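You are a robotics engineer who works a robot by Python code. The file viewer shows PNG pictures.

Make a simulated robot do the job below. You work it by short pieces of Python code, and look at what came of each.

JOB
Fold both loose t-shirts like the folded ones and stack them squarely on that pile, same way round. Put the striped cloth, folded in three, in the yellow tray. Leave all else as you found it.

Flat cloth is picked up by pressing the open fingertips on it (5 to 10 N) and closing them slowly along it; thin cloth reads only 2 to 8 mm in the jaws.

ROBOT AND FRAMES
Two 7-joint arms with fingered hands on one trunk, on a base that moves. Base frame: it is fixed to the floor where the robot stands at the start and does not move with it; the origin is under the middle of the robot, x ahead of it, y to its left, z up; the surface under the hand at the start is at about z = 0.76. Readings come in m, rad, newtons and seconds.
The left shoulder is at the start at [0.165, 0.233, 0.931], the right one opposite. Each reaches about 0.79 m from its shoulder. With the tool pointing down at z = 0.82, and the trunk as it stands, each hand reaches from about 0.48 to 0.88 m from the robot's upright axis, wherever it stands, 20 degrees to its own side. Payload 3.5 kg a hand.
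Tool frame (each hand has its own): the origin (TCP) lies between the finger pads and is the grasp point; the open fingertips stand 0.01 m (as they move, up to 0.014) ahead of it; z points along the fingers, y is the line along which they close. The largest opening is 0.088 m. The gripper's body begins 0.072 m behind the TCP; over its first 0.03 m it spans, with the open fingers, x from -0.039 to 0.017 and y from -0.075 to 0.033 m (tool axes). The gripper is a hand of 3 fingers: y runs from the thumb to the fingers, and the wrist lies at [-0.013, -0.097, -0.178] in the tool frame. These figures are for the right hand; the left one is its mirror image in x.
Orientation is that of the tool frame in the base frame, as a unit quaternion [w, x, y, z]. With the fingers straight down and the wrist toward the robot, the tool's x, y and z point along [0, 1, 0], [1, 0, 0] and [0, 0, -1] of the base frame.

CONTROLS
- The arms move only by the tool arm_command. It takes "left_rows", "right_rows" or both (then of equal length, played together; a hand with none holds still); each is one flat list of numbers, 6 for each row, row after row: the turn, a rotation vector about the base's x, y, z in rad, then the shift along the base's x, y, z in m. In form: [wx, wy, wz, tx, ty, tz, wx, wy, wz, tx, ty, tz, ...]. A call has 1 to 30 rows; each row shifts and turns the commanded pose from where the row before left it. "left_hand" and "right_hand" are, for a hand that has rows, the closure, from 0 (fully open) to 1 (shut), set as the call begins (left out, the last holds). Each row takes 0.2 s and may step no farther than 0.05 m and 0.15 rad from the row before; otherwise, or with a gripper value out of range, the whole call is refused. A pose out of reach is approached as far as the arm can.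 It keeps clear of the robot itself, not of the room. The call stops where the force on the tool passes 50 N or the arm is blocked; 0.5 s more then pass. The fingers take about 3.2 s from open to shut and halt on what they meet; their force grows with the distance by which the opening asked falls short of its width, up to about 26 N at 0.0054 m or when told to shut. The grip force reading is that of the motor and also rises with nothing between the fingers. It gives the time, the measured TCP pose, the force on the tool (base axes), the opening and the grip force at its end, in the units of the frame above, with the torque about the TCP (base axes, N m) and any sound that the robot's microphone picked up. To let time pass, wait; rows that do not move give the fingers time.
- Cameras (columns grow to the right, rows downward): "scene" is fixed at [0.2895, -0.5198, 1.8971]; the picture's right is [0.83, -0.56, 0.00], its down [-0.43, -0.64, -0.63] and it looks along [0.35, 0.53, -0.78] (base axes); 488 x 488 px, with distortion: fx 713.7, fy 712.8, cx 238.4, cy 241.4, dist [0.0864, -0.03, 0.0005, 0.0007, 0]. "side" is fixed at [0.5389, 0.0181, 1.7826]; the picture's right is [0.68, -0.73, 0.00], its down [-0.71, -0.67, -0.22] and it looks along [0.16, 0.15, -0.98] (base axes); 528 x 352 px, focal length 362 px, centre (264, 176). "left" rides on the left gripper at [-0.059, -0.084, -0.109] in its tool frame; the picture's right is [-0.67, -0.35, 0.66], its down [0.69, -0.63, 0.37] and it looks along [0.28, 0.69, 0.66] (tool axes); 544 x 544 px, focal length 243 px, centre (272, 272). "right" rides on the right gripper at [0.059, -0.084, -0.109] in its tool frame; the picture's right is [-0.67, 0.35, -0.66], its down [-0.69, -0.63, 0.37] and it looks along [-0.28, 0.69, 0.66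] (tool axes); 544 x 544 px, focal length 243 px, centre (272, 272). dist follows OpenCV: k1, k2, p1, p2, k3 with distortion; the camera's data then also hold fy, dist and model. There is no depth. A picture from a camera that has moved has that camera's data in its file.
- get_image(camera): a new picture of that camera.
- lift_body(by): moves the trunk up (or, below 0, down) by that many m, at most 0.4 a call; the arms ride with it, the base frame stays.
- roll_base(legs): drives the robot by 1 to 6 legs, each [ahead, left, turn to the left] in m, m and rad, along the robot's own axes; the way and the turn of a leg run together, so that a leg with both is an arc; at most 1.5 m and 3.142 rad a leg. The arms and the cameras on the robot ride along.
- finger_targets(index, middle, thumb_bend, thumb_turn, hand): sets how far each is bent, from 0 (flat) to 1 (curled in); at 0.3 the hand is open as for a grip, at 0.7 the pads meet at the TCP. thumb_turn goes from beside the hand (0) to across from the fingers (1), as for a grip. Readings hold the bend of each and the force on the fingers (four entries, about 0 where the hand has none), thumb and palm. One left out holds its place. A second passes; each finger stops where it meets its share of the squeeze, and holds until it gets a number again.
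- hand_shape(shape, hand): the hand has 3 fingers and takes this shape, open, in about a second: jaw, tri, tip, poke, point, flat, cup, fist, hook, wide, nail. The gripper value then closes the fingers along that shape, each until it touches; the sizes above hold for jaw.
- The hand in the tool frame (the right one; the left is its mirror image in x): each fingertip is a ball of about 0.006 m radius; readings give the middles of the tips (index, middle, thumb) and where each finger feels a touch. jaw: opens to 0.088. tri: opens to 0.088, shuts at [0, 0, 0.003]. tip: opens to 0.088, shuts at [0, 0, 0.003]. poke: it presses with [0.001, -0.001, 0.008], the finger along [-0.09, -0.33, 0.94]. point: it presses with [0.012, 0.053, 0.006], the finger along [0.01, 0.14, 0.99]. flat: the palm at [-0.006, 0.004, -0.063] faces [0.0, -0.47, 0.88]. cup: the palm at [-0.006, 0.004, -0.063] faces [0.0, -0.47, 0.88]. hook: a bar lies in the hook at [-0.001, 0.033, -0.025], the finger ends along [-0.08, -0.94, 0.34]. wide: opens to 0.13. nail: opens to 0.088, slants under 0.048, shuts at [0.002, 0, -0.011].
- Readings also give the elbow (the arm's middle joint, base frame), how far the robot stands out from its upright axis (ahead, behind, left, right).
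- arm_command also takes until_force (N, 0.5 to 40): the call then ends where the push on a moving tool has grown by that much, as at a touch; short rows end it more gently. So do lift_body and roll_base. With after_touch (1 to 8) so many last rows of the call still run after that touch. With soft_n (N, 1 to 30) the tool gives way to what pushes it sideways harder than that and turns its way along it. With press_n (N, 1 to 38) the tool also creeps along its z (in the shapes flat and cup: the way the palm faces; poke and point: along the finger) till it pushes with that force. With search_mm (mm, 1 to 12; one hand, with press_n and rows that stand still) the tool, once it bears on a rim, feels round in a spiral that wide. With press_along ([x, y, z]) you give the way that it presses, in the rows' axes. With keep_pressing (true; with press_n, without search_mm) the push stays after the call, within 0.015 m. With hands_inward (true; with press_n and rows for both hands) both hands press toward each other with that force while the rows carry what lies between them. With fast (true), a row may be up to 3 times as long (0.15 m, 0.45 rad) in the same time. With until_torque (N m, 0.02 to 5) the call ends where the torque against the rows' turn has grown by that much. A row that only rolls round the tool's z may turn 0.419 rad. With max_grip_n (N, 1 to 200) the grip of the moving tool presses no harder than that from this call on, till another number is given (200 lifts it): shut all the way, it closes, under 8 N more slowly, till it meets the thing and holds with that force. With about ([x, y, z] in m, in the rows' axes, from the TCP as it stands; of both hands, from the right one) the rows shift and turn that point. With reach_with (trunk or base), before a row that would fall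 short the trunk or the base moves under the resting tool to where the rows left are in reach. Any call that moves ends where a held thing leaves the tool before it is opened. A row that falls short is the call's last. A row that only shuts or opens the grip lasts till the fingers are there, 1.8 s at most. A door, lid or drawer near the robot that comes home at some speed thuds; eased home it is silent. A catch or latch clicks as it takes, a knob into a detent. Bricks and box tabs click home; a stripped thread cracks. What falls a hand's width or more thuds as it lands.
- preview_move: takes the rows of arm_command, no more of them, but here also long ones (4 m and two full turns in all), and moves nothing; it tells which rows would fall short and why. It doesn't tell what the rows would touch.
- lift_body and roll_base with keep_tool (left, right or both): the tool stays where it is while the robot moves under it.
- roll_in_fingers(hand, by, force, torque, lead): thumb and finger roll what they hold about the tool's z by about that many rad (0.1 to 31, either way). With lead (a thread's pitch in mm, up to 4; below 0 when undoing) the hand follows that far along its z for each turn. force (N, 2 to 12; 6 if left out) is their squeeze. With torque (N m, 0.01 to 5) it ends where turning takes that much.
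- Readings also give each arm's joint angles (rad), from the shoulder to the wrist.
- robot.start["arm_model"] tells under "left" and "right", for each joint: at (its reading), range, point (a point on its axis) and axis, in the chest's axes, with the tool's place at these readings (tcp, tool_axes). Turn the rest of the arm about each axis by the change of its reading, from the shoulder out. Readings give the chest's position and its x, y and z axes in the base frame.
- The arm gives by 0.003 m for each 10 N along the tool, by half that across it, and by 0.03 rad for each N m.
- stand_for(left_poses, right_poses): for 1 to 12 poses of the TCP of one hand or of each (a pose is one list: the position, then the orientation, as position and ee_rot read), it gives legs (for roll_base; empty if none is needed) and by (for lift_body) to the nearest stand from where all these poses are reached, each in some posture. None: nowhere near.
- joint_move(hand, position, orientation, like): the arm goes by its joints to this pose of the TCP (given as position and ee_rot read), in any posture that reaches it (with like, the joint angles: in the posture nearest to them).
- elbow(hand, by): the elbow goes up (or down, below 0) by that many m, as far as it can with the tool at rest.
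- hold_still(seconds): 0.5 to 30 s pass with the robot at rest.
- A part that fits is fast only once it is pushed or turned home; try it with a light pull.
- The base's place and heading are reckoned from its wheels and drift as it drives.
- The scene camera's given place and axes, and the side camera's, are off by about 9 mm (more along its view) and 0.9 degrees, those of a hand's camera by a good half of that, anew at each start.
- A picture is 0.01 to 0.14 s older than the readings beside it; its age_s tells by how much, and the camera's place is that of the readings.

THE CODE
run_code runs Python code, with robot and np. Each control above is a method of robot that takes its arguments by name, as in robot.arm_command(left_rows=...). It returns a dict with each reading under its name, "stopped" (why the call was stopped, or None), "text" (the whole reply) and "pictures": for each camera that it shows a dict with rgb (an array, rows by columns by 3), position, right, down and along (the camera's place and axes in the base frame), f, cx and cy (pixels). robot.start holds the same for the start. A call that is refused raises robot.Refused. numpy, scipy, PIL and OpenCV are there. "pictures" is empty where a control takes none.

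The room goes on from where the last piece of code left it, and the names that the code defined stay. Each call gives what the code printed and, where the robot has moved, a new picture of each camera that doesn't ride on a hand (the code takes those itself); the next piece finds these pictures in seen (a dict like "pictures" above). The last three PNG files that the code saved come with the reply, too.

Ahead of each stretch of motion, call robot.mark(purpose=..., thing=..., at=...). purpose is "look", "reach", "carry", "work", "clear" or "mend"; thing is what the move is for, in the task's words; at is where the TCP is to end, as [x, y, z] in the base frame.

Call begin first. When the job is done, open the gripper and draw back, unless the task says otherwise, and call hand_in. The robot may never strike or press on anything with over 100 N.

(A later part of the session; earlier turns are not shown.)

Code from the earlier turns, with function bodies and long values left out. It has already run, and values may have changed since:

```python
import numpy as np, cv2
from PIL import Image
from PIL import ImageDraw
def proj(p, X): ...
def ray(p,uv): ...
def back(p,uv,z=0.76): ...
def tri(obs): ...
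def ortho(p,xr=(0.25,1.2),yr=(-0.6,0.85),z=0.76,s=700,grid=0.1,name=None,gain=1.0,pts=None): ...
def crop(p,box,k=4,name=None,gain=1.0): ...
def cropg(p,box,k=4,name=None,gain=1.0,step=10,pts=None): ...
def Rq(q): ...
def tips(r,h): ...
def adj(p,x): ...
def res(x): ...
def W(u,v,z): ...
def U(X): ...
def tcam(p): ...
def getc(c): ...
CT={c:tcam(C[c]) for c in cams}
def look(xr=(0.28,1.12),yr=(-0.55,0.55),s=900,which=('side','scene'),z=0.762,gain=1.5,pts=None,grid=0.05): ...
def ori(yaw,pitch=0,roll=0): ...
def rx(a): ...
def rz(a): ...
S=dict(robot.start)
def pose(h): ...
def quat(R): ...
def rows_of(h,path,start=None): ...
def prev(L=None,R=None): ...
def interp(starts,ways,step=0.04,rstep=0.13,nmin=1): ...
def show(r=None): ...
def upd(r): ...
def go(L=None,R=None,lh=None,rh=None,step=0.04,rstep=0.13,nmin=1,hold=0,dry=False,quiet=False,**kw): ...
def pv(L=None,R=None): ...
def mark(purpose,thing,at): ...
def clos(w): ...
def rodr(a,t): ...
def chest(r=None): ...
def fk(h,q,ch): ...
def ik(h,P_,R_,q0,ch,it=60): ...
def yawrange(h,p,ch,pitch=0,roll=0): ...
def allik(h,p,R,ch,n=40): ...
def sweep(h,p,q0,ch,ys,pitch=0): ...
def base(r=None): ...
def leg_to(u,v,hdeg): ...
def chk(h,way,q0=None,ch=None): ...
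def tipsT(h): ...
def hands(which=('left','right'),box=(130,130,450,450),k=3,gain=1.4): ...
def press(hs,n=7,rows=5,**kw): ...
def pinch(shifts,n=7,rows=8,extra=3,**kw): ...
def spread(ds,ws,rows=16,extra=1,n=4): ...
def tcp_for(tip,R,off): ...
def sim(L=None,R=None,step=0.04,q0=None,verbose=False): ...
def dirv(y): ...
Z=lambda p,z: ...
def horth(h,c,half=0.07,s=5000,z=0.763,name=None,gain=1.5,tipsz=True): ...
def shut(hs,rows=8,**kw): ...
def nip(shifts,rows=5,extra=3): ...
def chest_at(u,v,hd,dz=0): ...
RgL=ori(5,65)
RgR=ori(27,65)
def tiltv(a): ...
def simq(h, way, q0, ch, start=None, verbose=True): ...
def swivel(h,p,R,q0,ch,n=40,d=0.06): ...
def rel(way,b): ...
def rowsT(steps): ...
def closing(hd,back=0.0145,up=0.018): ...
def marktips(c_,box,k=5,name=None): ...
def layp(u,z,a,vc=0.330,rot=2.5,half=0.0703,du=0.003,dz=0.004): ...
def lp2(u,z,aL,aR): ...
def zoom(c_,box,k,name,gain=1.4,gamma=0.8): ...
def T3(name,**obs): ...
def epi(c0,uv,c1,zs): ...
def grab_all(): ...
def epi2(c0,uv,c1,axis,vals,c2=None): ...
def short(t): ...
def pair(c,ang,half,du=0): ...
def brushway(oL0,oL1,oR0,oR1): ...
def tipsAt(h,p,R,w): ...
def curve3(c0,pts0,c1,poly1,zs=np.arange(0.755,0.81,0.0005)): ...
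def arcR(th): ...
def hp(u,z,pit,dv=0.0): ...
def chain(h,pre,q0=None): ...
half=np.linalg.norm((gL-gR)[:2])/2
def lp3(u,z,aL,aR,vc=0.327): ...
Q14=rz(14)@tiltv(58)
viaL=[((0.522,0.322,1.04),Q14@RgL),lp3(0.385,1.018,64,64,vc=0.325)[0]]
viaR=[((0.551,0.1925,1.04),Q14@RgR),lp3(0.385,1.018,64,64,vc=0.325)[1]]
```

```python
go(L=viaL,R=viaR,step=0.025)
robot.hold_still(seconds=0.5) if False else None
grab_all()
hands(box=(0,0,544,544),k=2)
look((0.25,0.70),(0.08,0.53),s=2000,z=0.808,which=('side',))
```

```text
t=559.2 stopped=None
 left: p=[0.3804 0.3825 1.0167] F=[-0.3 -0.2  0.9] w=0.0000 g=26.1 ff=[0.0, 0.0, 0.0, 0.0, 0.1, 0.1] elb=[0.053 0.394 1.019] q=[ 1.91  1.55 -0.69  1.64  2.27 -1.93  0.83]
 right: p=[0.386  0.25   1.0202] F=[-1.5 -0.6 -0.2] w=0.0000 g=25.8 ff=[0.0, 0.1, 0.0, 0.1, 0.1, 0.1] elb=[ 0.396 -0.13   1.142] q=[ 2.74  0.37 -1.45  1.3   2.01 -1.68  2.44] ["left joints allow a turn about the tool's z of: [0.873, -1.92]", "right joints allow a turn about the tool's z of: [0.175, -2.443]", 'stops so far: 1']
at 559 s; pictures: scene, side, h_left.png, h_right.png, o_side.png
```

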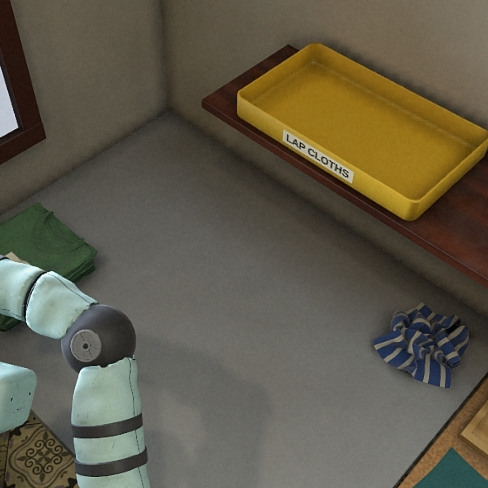

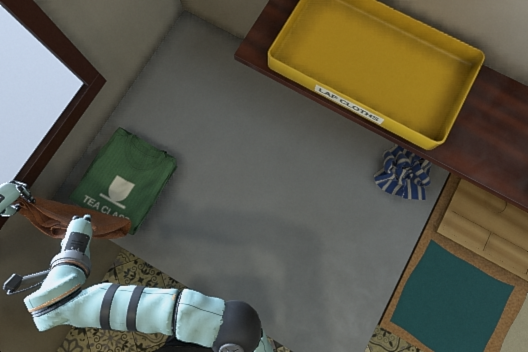

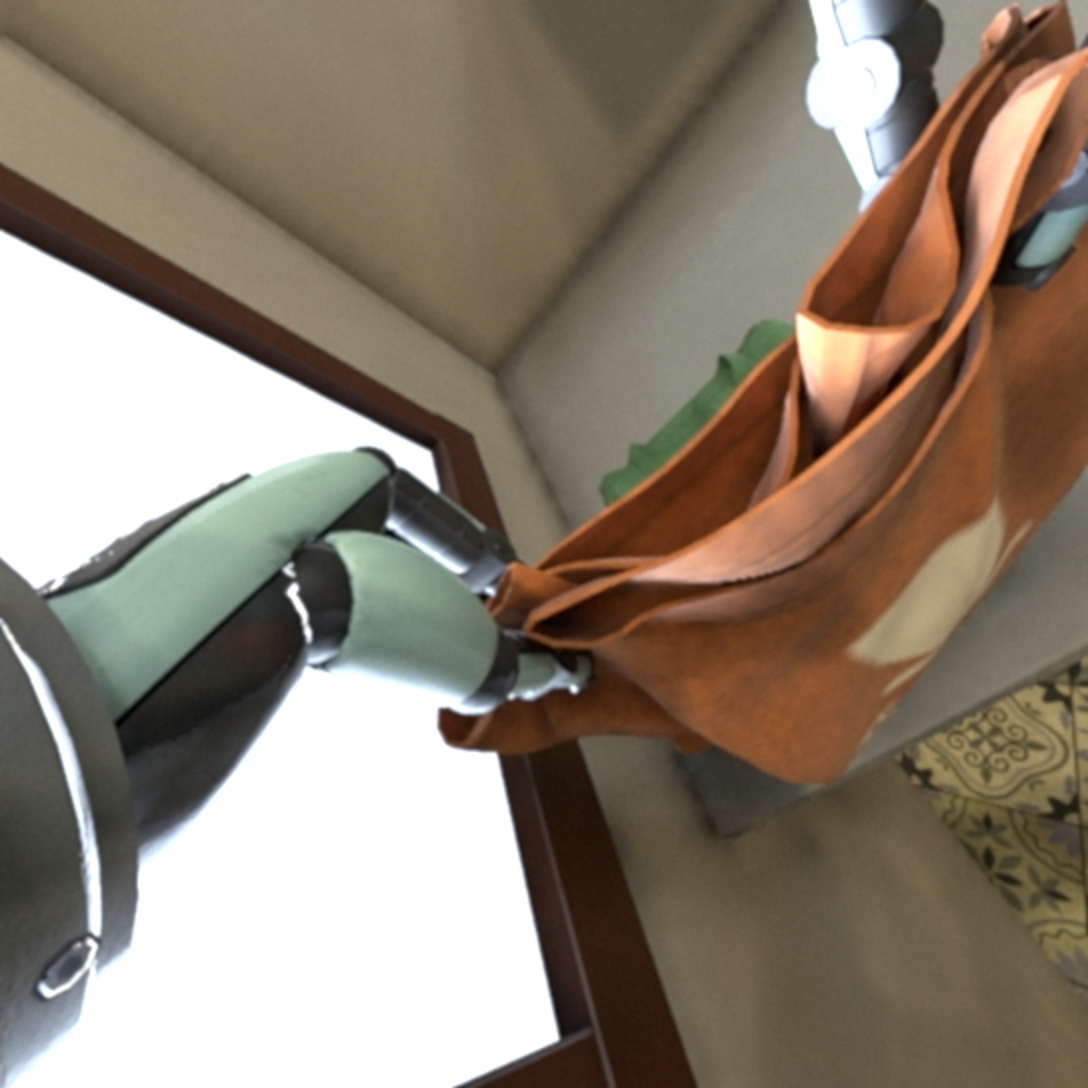

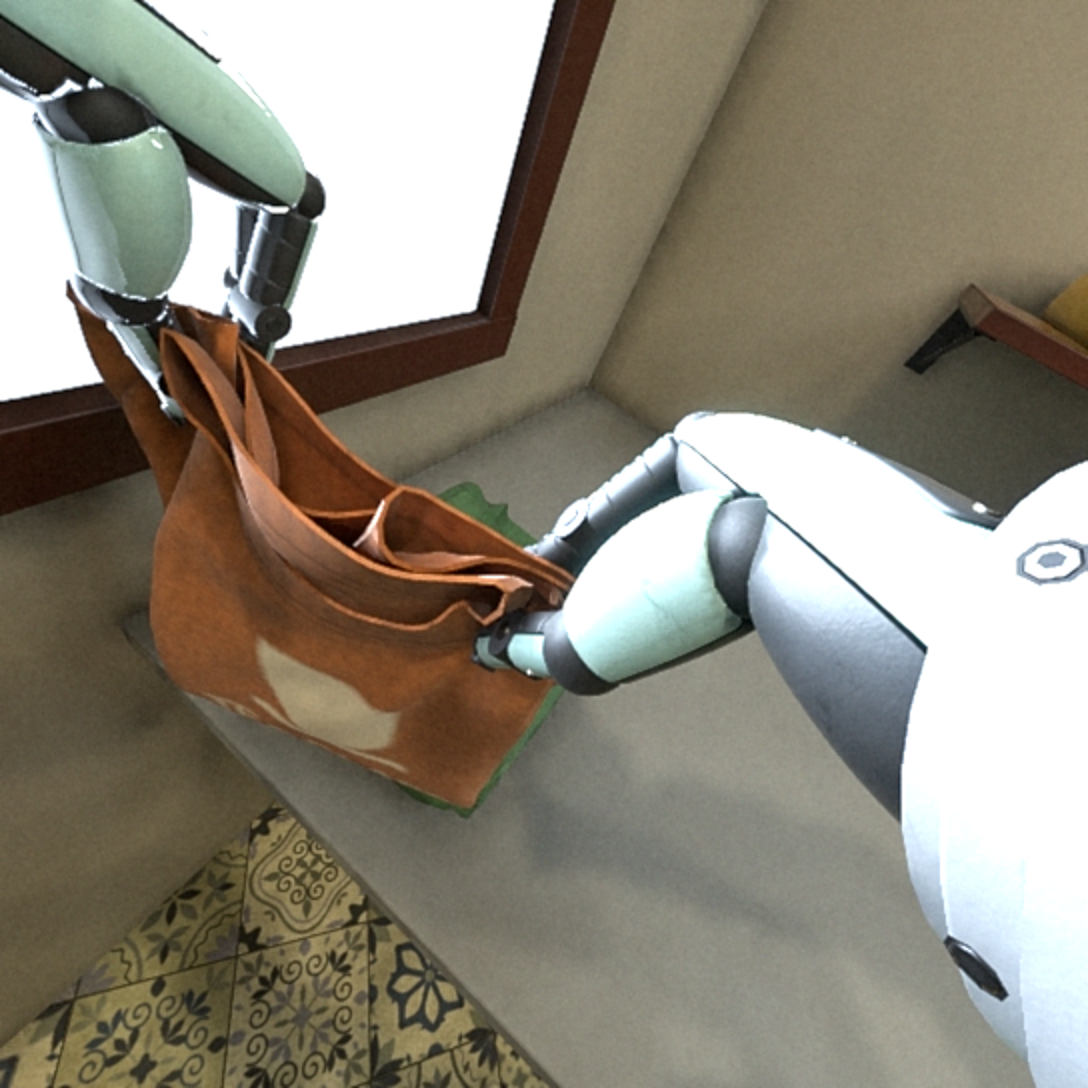

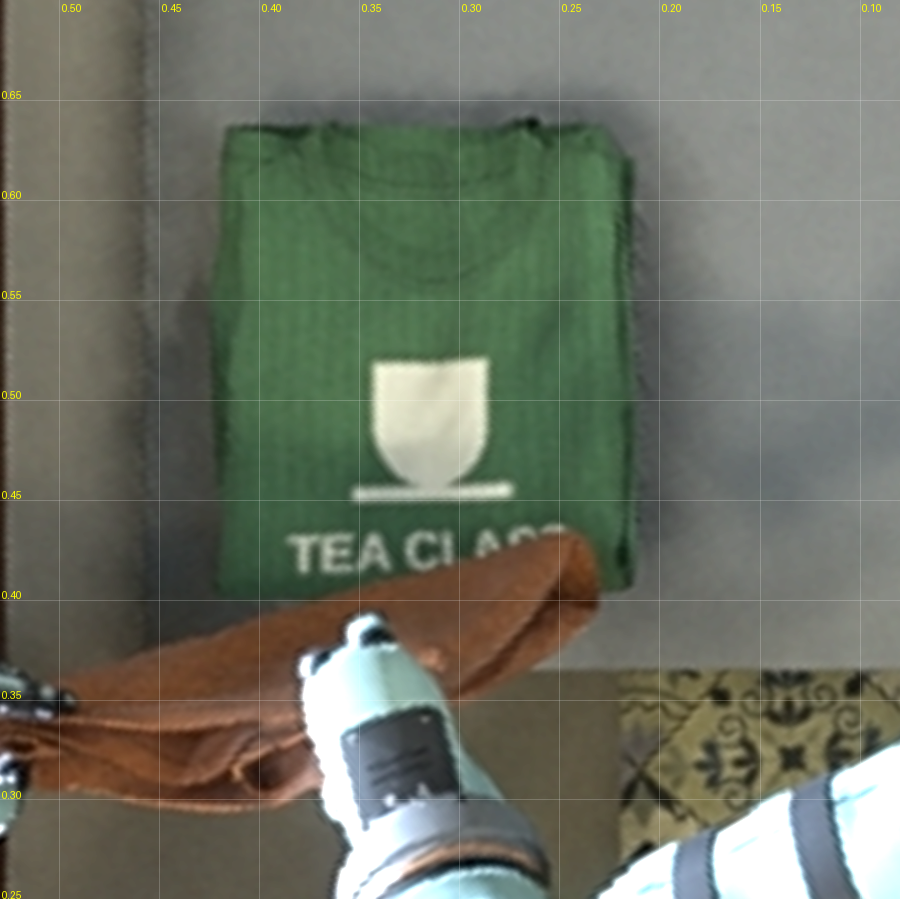

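```python
T3('botL',left=(415,391.5),right=(89,342.5))
T3('textL',left=(436,363),right=(95,347))
T3('saucerL',left=(443,345),right=(124,349))
T3('saucerR',left=(516,262),right=(205,385))
print('botR epi'); epi2('right',(235,404),'side',2,[0.815,0.825,0.835,0.845])
for uv in [(0.433,0.243),(0.40,0.231),(0.415,0.232)]: print(uv,np.round(proj(CT['side'],np.array([uv[0],uv[1],0.808])),1))
print('green corner by right cam',np.round(back(CT['right'],np.array((233,409.)),0.775),3),np.round(back(CT['right'],np.array((233,409.)),0.79),3))
print('green far corners by left cam',np.round(back(CT['left'],np.array((301,243.)),0.80),3),np.round(back(CT['left'],np.array((381,161.)),0.80),3))
zoom('side',(10,170,150,260),7,'z_side.png',gain=1.6)
zoom('right',(60,300,300,430),4,'z_right.png',gain=1.4)
```

```text
botL [0.3503 0.3945 0.8156] [0.0001 0.0001]
textL [0.343  0.3465 0.8966] [0.0043 0.0043]
saucerL [0.3583 0.3371 0.8771] [0.0012 0.0012]
saucerR [0.3853 0.2576 0.8698] [0.0011 0.0011]
botR epi
[0.412 0.221 0.815] [131.  231.1] 
[0.409 0.222 0.825] [128.7 232. ] 
[0.405 0.222 0.835] [126.5 232.9] 
[0.402 0.222 0.845] [124.1 233.8] 
(0.433, 0.243) [129.5 220.3]
(0.4, 0.231) [126.2 233.5]
(0.415, 0.232) [129.1 228.3]
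green corner by right cam [0.42  0.218 0.775] [0.415 0.219 0.79 ]
green far corners by left cam [0.649 0.421 0.8  ] [0.649 0.23  0.8  ]
at 559 s; pictures: z_side.png, z_right.png
```

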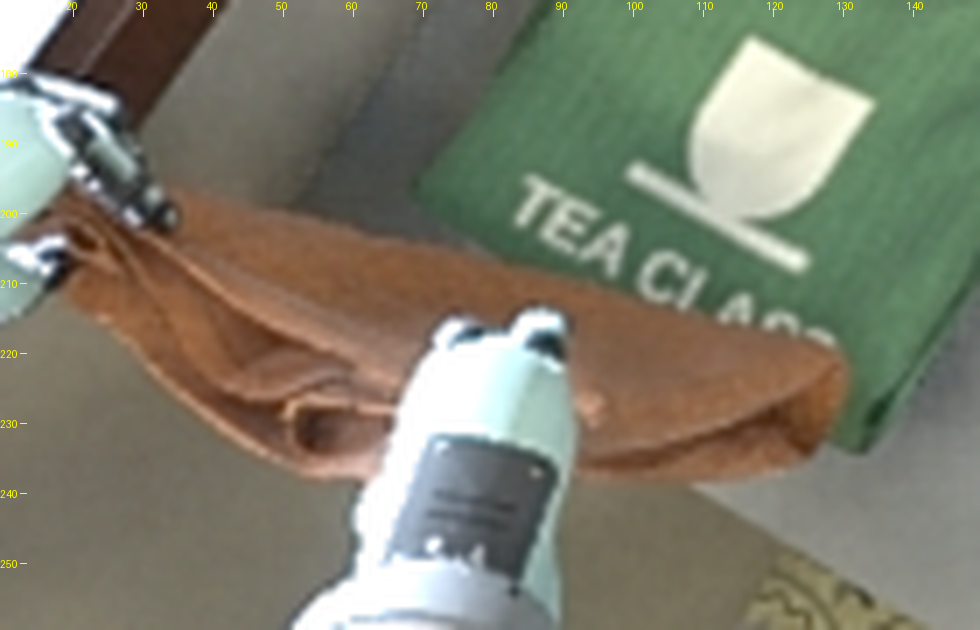

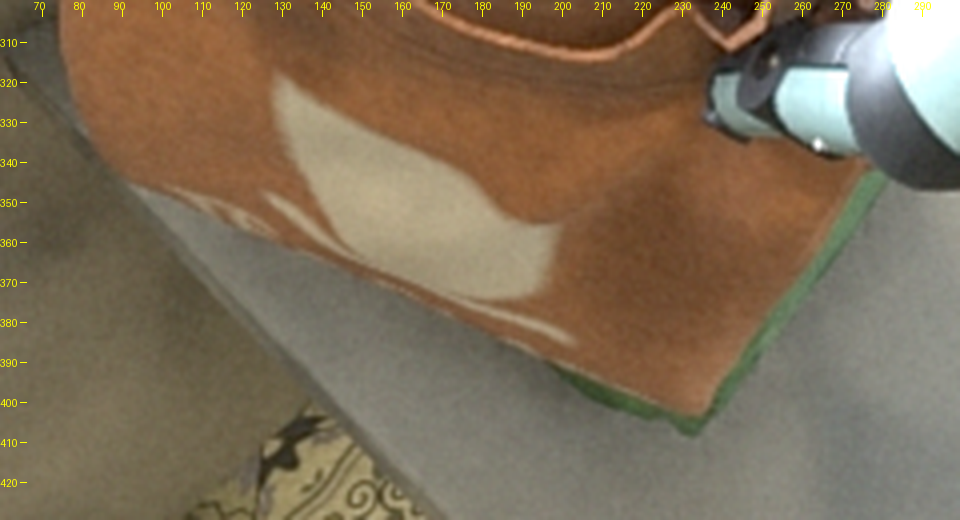

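```python
def overlay(cn,box,k,name,pts,gain=1.5):
    zoom(cn,box,k,name,gain=gain); im=Image.open(name); d=ImageDraw.Draw(im)
    for X in pts:
        x,y=np.ravel(proj(CT[cn],np.array(X))); x=(x-box[0]+.5)*k; y=(y-box[1]+.5)*k
        d.ellipse([x-4,y-4,x+4,y+4],outline='red')
    im.save(name)
pts=list(tipsT('left'))+list(tipsT('right'))+[CT['left']['position'],CT['right']['position'],U(S['right_elbow'])]
overlay('side',(0,170,270,352),4,'z_side.png',pts)
overlay('scene',(0,240,200,440),4,'z_scene.png',pts)
# table edge seen by the hand cameras
for uv in [(64,314),(140,402),(270,530)]: print('R',np.round(back(CT['right'],np.array(uv,float),0.761),3))
for uv in [(362,418),(430,388),(540,325)]: print('L',np.round(back(CT['left'],np.array(uv,float),0.761),3))
horth('right',(0.45,0.25),half=0.2,s=2200,z=0.761)
```

```text
R [0.361 0.481 0.761]
R [0.355 0.314 0.761]
R [0.36  0.106 0.761]
L [0.36  0.49  0.761]
L [0.354 0.392 0.761]
L [0.358 0.268 0.761]
at 559 s; pictures: z_side.png, z_scene.png, h_right.png
```

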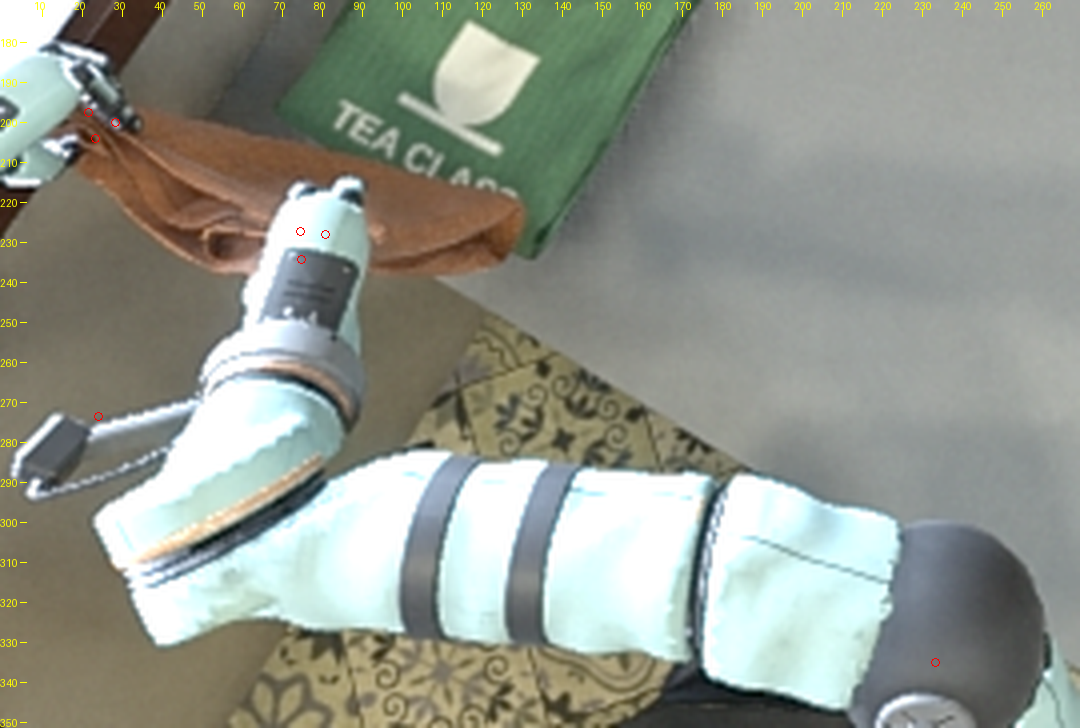

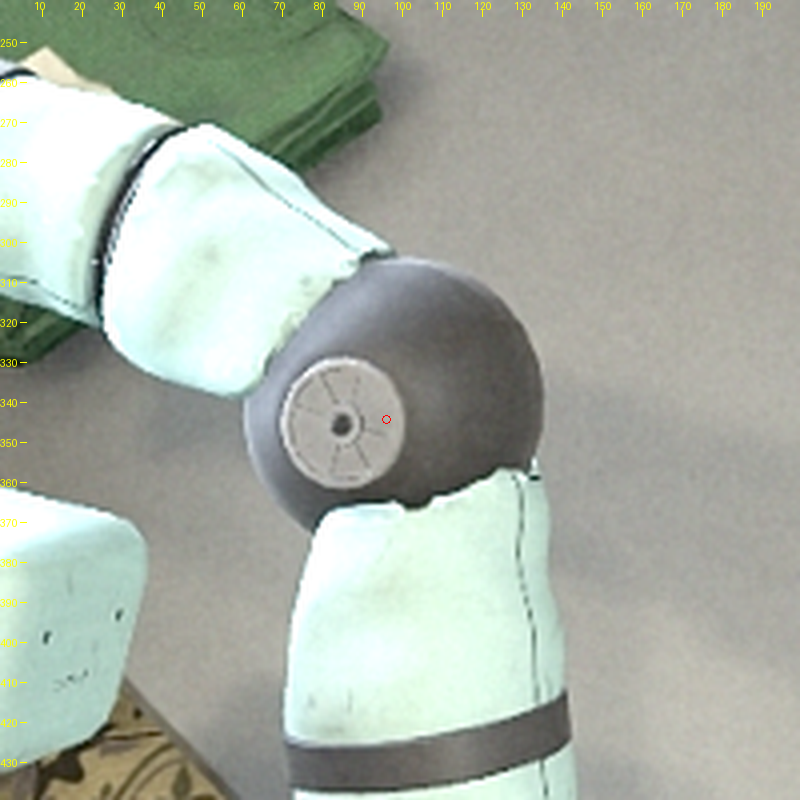

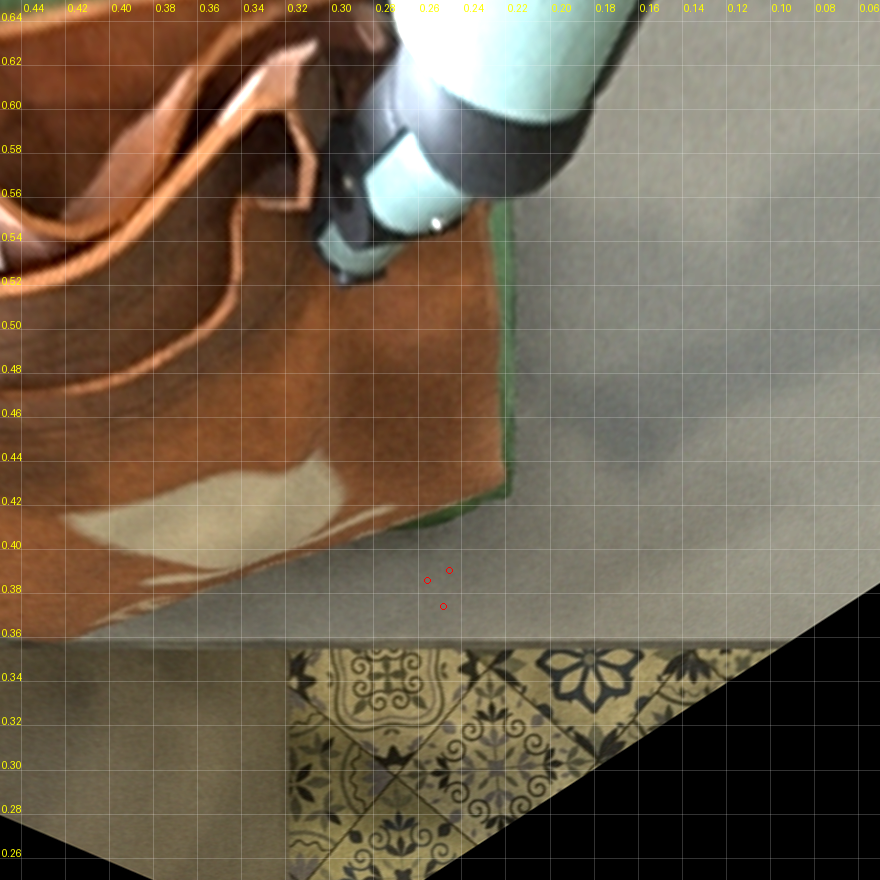

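```python
def lp4(u,z,aL,aR,lead=0.0,vc=0.320,rot=1.0):
    hv=np.sqrt(half**2-(lead/2)**2); Q=rz(rot); c_=np.array([u,vc,z]); Qo=rz(2.5)
    return (c_+Q@np.array([lead/2,hv,-0.001]),Qo@tiltv(aL)@RgL),(c_+Q@np.array([-lead/2,-hv,0.001]),Qo@tiltv(aR)@RgR)
seq=[lp4(0.396,1.016,65,65,0.024,0.322),lp4(0.399,0.998,67,67,0.024,0.323),lp4(0.446,0.990,72,72,0.02,0.322),lp4(0.498,0.963,77,78,0.014,0.321),lp4(0.541,0.920,77,82,0.008,0.320),lp4(0.569,0.873,76,85,0.003,0.319),lp4(0.578,0.844,76,85,0.0,0.319)]
L=[s[0] for s in seq]; R=[s[1] for s in seq]
sim(L=L,R=R)
```

```text
left: maxerr 0.000 elbow zmin 0.956 v[0.32,0.39] end [0.25 0.32 0.96] wrist zmin 1.04 zmax 1.19 umax 0.52 vmax 0.38 qend [ 1.91  0.83 -0.87  0.82  1.77 -1.71  0.46] q4[0.82,1.53]
 right: maxerr 0.000 elbow zmin 0.994 v[-0.13,-0.12] end [ 0.49 -0.13  0.99] wrist zmin 1.02 zmax 1.17 umax 0.56 vmax 0.15 qend [ 2.19  0.41 -1.38  0.89  1.9  -1.32  1.83] q4[0.89,1.27]
11 rows: every row is in reach
at 559 s; pictures: scene, side
```

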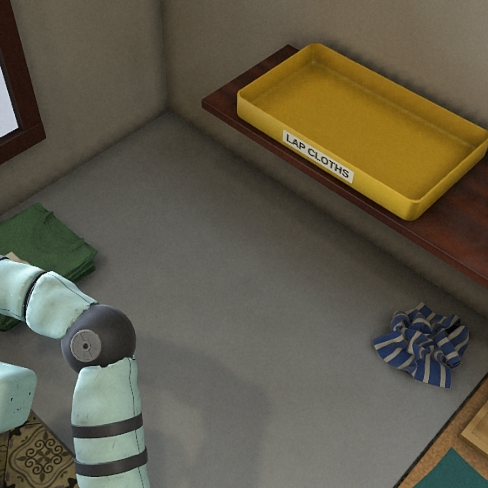

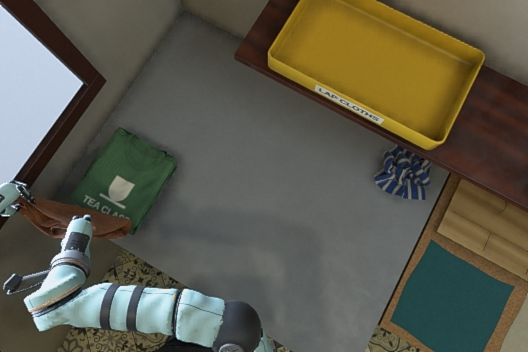

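```python
go(L=L[:4],R=R[:4],step=0.015,nmin=2)
grab_all()
horth('right',(0.47,0.31),half=0.16,s=2800,z=0.815)
horth('left',(0.47,0.31),half=0.16,s=2800,z=0.815)
look((0.25,0.70),(0.08,0.53),s=2000,z=0.815,which=('side',))
```

```text
t=563.0 stopped=None
 left: p=[0.5051 0.3866 0.9621] F=[-0.2  0.8  0.7] w=0.0000 g=25.9 ff=[0.0, 0.0, 0.1, 0.0, 0.1, 0.0] elb=[0.197 0.348 1.014] q=[ 2.06  1.06 -0.87  1.06  2.09 -2.08  0.72]
 right: p=[0.4926 0.2552 0.9641] F=[-0.3 -1.4 -0.3] w=0.0000 g=26.5 ff=[0.0, 0.0, 0.0, 0.0, 0.1, 0.1] elb=[ 0.457 -0.136  1.079] q=[ 2.47  0.44 -1.39  1.12  1.98 -1.54  2.15] ["left joints allow a turn about the tool's z of: [0.524, -1.571]", "right joints allow a turn about the tool's z of: [0.349, -2.094]", 'stops so far: 1']
at 563 s; pictures: scene, side, h_right.png, h_left.png, o_side.png
```

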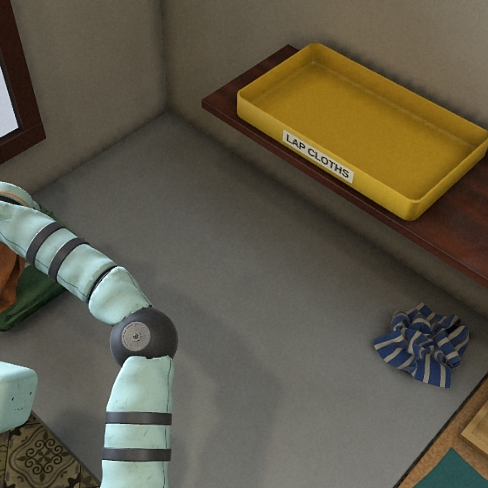

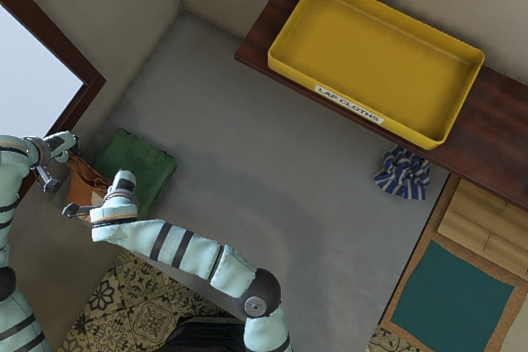

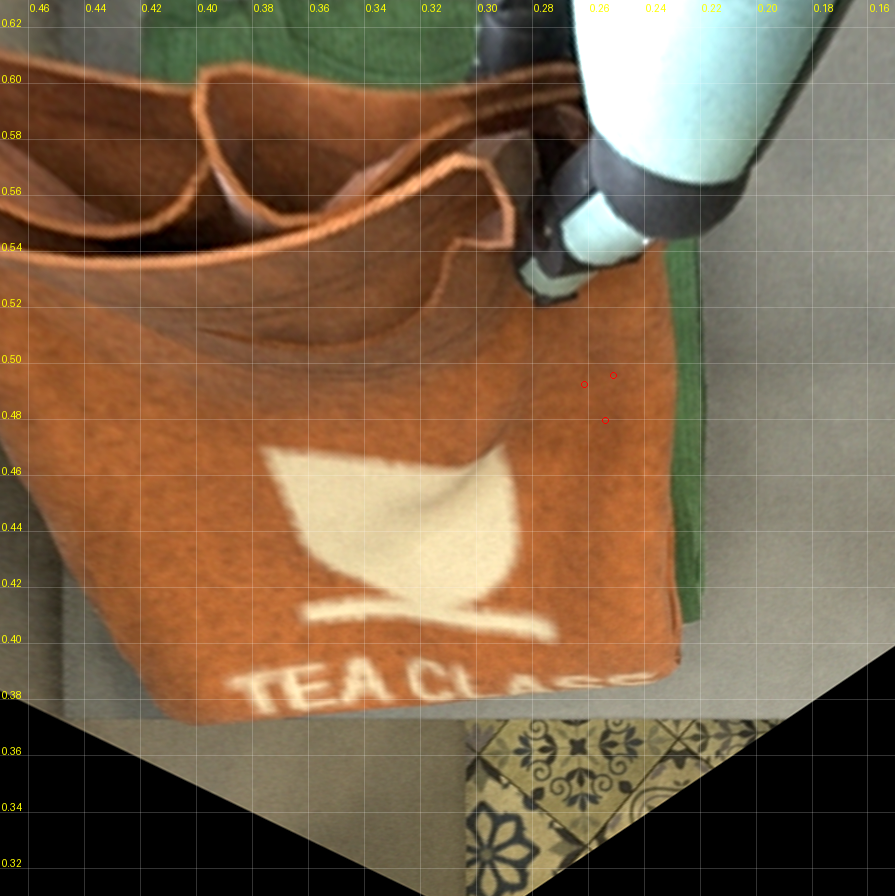

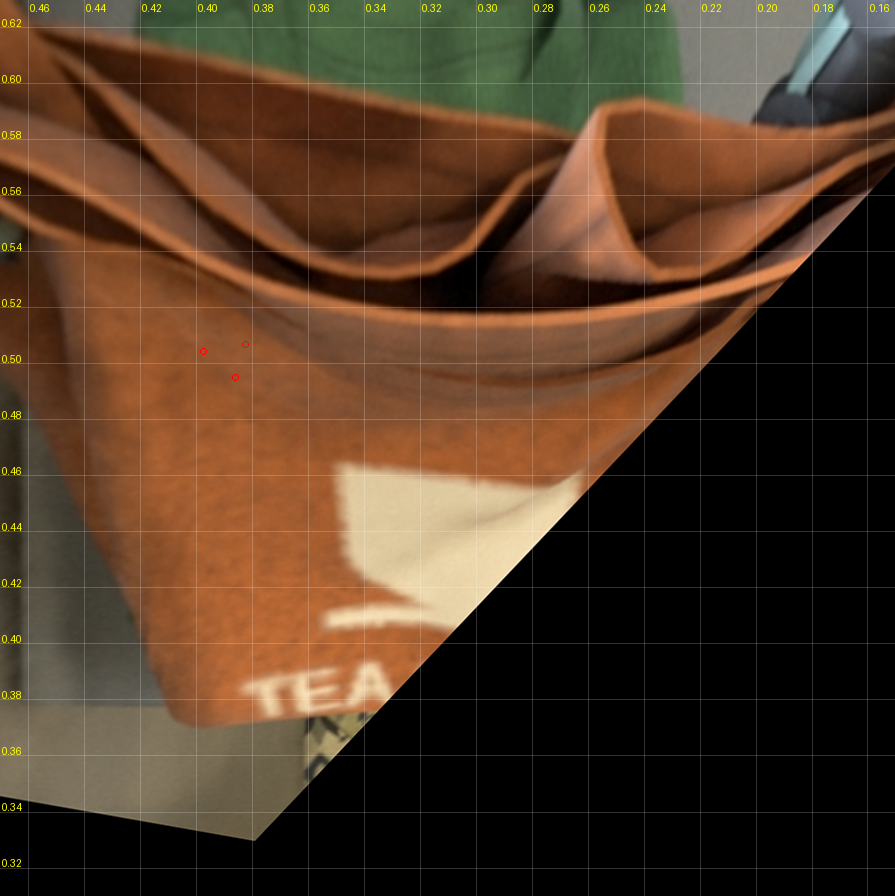

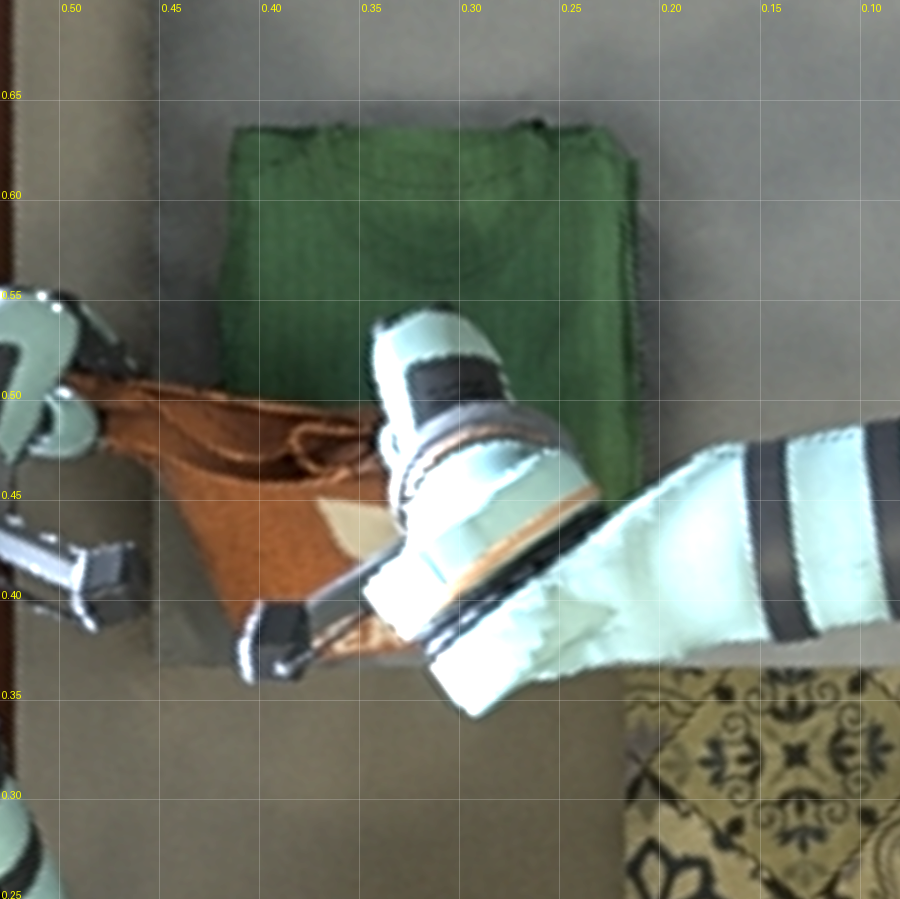

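```python
seq=[lp4(0.541,0.920,77,82,0.012,0.320),lp4(0.569,0.873,76,85,0.008,0.319)]
go(L=[s[0] for s in seq],R=[s[1] for s in seq],step=0.015,nmin=2)
grab_all()
horth('right',(0.50,0.31),half=0.16,s=2800,z=0.82)
horth('left',(0.50,0.31),half=0.16,s=2800,z=0.82)
look((0.28,0.70),(0.10,0.52),s=2100,z=0.815,which=('side',))
```

```text
t=565.8 stopped=None
 left: p=[0.5719 0.3853 0.8709] F=[0.4 0.7 0.9] w=0.0000 g=25.8 ff=[0.0, 0.1, 0.1, 0.0, 0.0, 0.1] elb=[0.238 0.326 0.971] q=[ 1.94  0.87 -0.86  0.87  1.82 -1.78  0.52]
 right: p=[0.5665 0.2521 0.8735] F=[-1.2 -1.3 -0.8] w=0.0000 g=25.6 ff=[0.0, 0.0, 0.0, 0.0, 0.0, 0.0] elb=[ 0.487 -0.136  1.013] q=[ 2.24  0.44 -1.35  0.96  1.92 -1.4   1.92] ["left joints allow a turn about the tool's z of: [0.349, -1.222]", "right joints allow a turn about the tool's z of: [0.349, -1.745]", 'stops so far: 1']
at 566 s; pictures: scene, side, h_right.png, h_left.png, o_side.png
```

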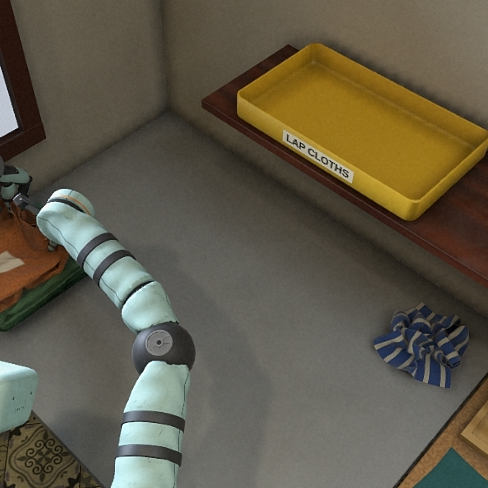

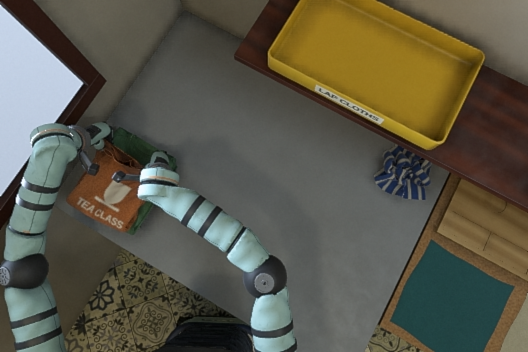

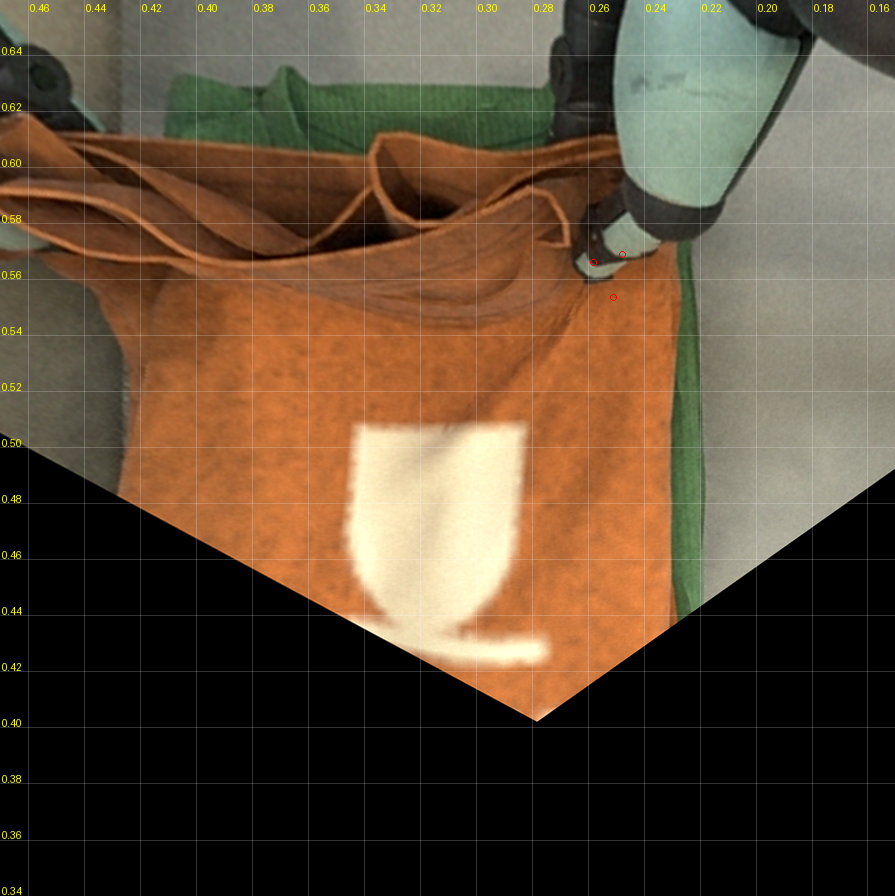

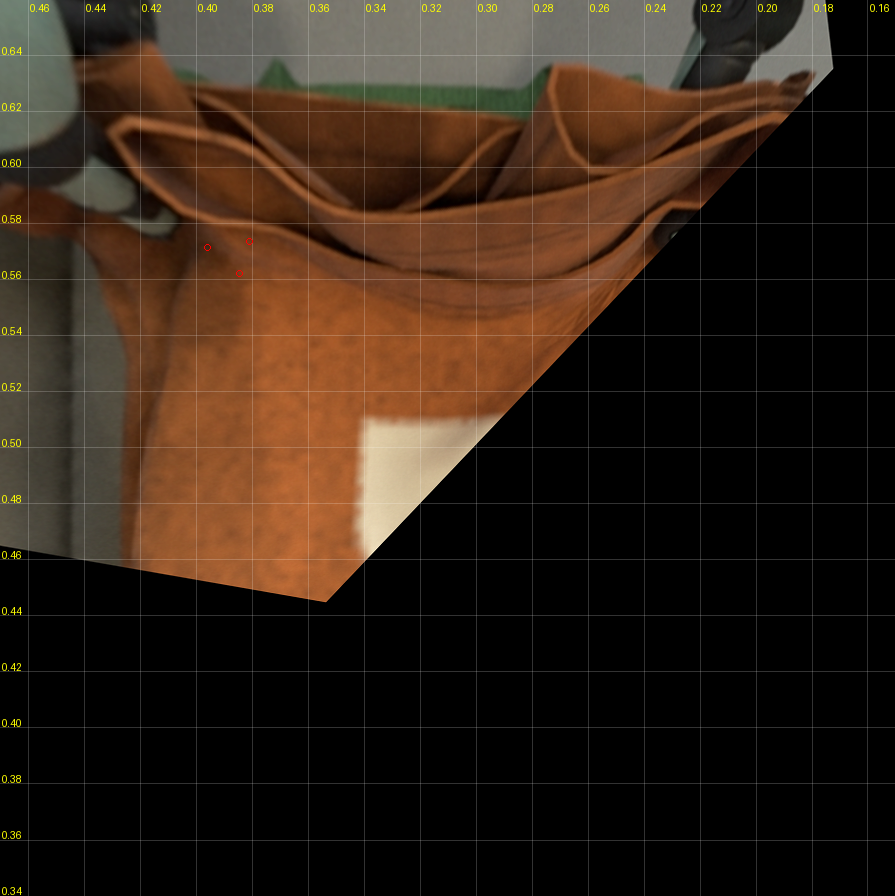

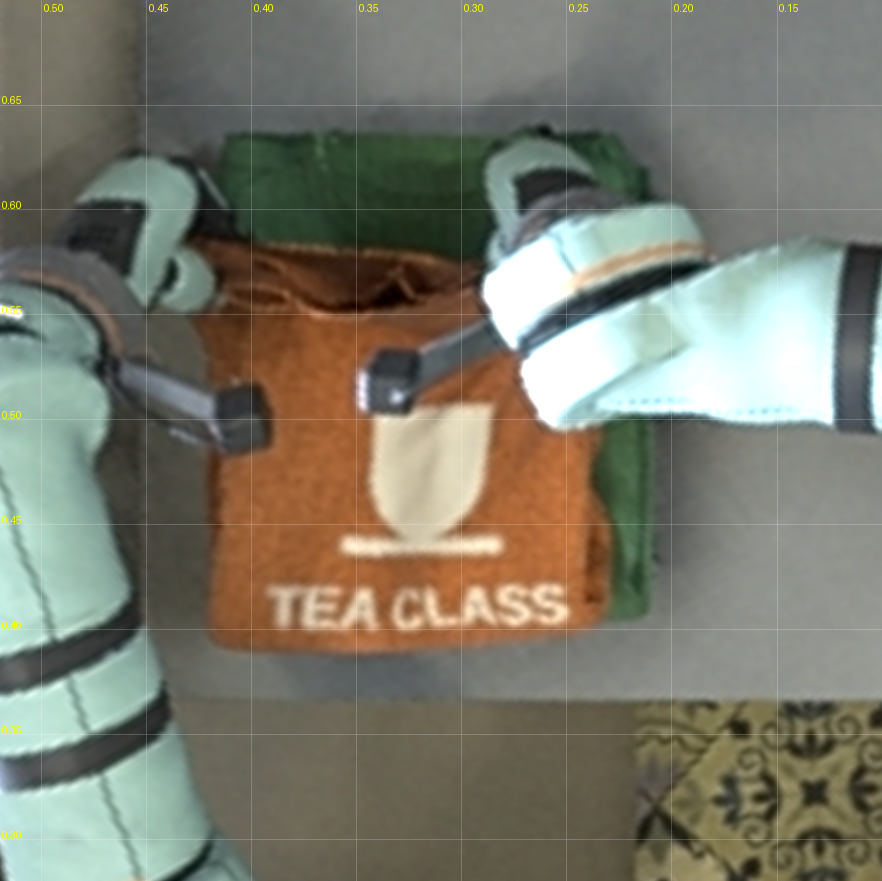

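```python
s=lp4(0.5845,0.846,74,83,0.011,0.317)
sim(L=[s[0]],R=[s[1]])
go(L=[s[0]],R=[s[1]],step=0.008)
look((0.28,0.70),(0.10,0.52),s=2100,z=0.815,which=('side',))
hands(box=(100,100,544,544),k=2)
```

```text
left: maxerr 0.000 elbow zmin 0.956 v[0.32,0.32] end [0.25 0.32 0.96] wrist zmin 1.04 zmax 1.04 umax 0.52 vmax 0.37 qend [ 1.91  0.81 -0.86  0.8   1.74 -1.66  0.44] q4[0.80,0.80]
 right: maxerr 0.000 elbow zmin 0.994 v[-0.13,-0.13] end [ 0.49 -0.13  0.99] wrist zmin 1.02 zmax 1.02 umax 0.55 vmax 0.15 qend [ 2.19  0.43 -1.37  0.94  1.85 -1.33  1.86] q4[0.94,0.94]
1 rows: every row is in reach
t=567.3 stopped=None
 left: p=[0.5882 0.3829 0.8455] F=[-0.2  0.6  1.9] w=0.0000 g=25.9 ff=[0.0, 0.0, 0.1, 0.0, 0.0, 0.0] elb=[0.245 0.321 0.958] q=[ 1.91  0.83 -0.86  0.85  1.75 -1.68  0.47]
 right: p=[0.5797 0.2504 0.8477] F=[-1.1 -1.3  0.5] w=0.0000 g=26.1 ff=[0.0, 0.0, 0.0, 0.0, 0.0, 0.0] elb=[ 0.493 -0.14   0.998] q=[ 2.19  0.45 -1.36  0.97  1.85 -1.34  1.89] ["left joints allow a turn about the tool's z of: [0.349, -1.222]", "right joints allow a turn about the tool's z of: [0.349, -1.571]", 'stops so far: 1']
at 568 s; pictures: scene, side, o_side.png, h_left.png, h_right.png
```

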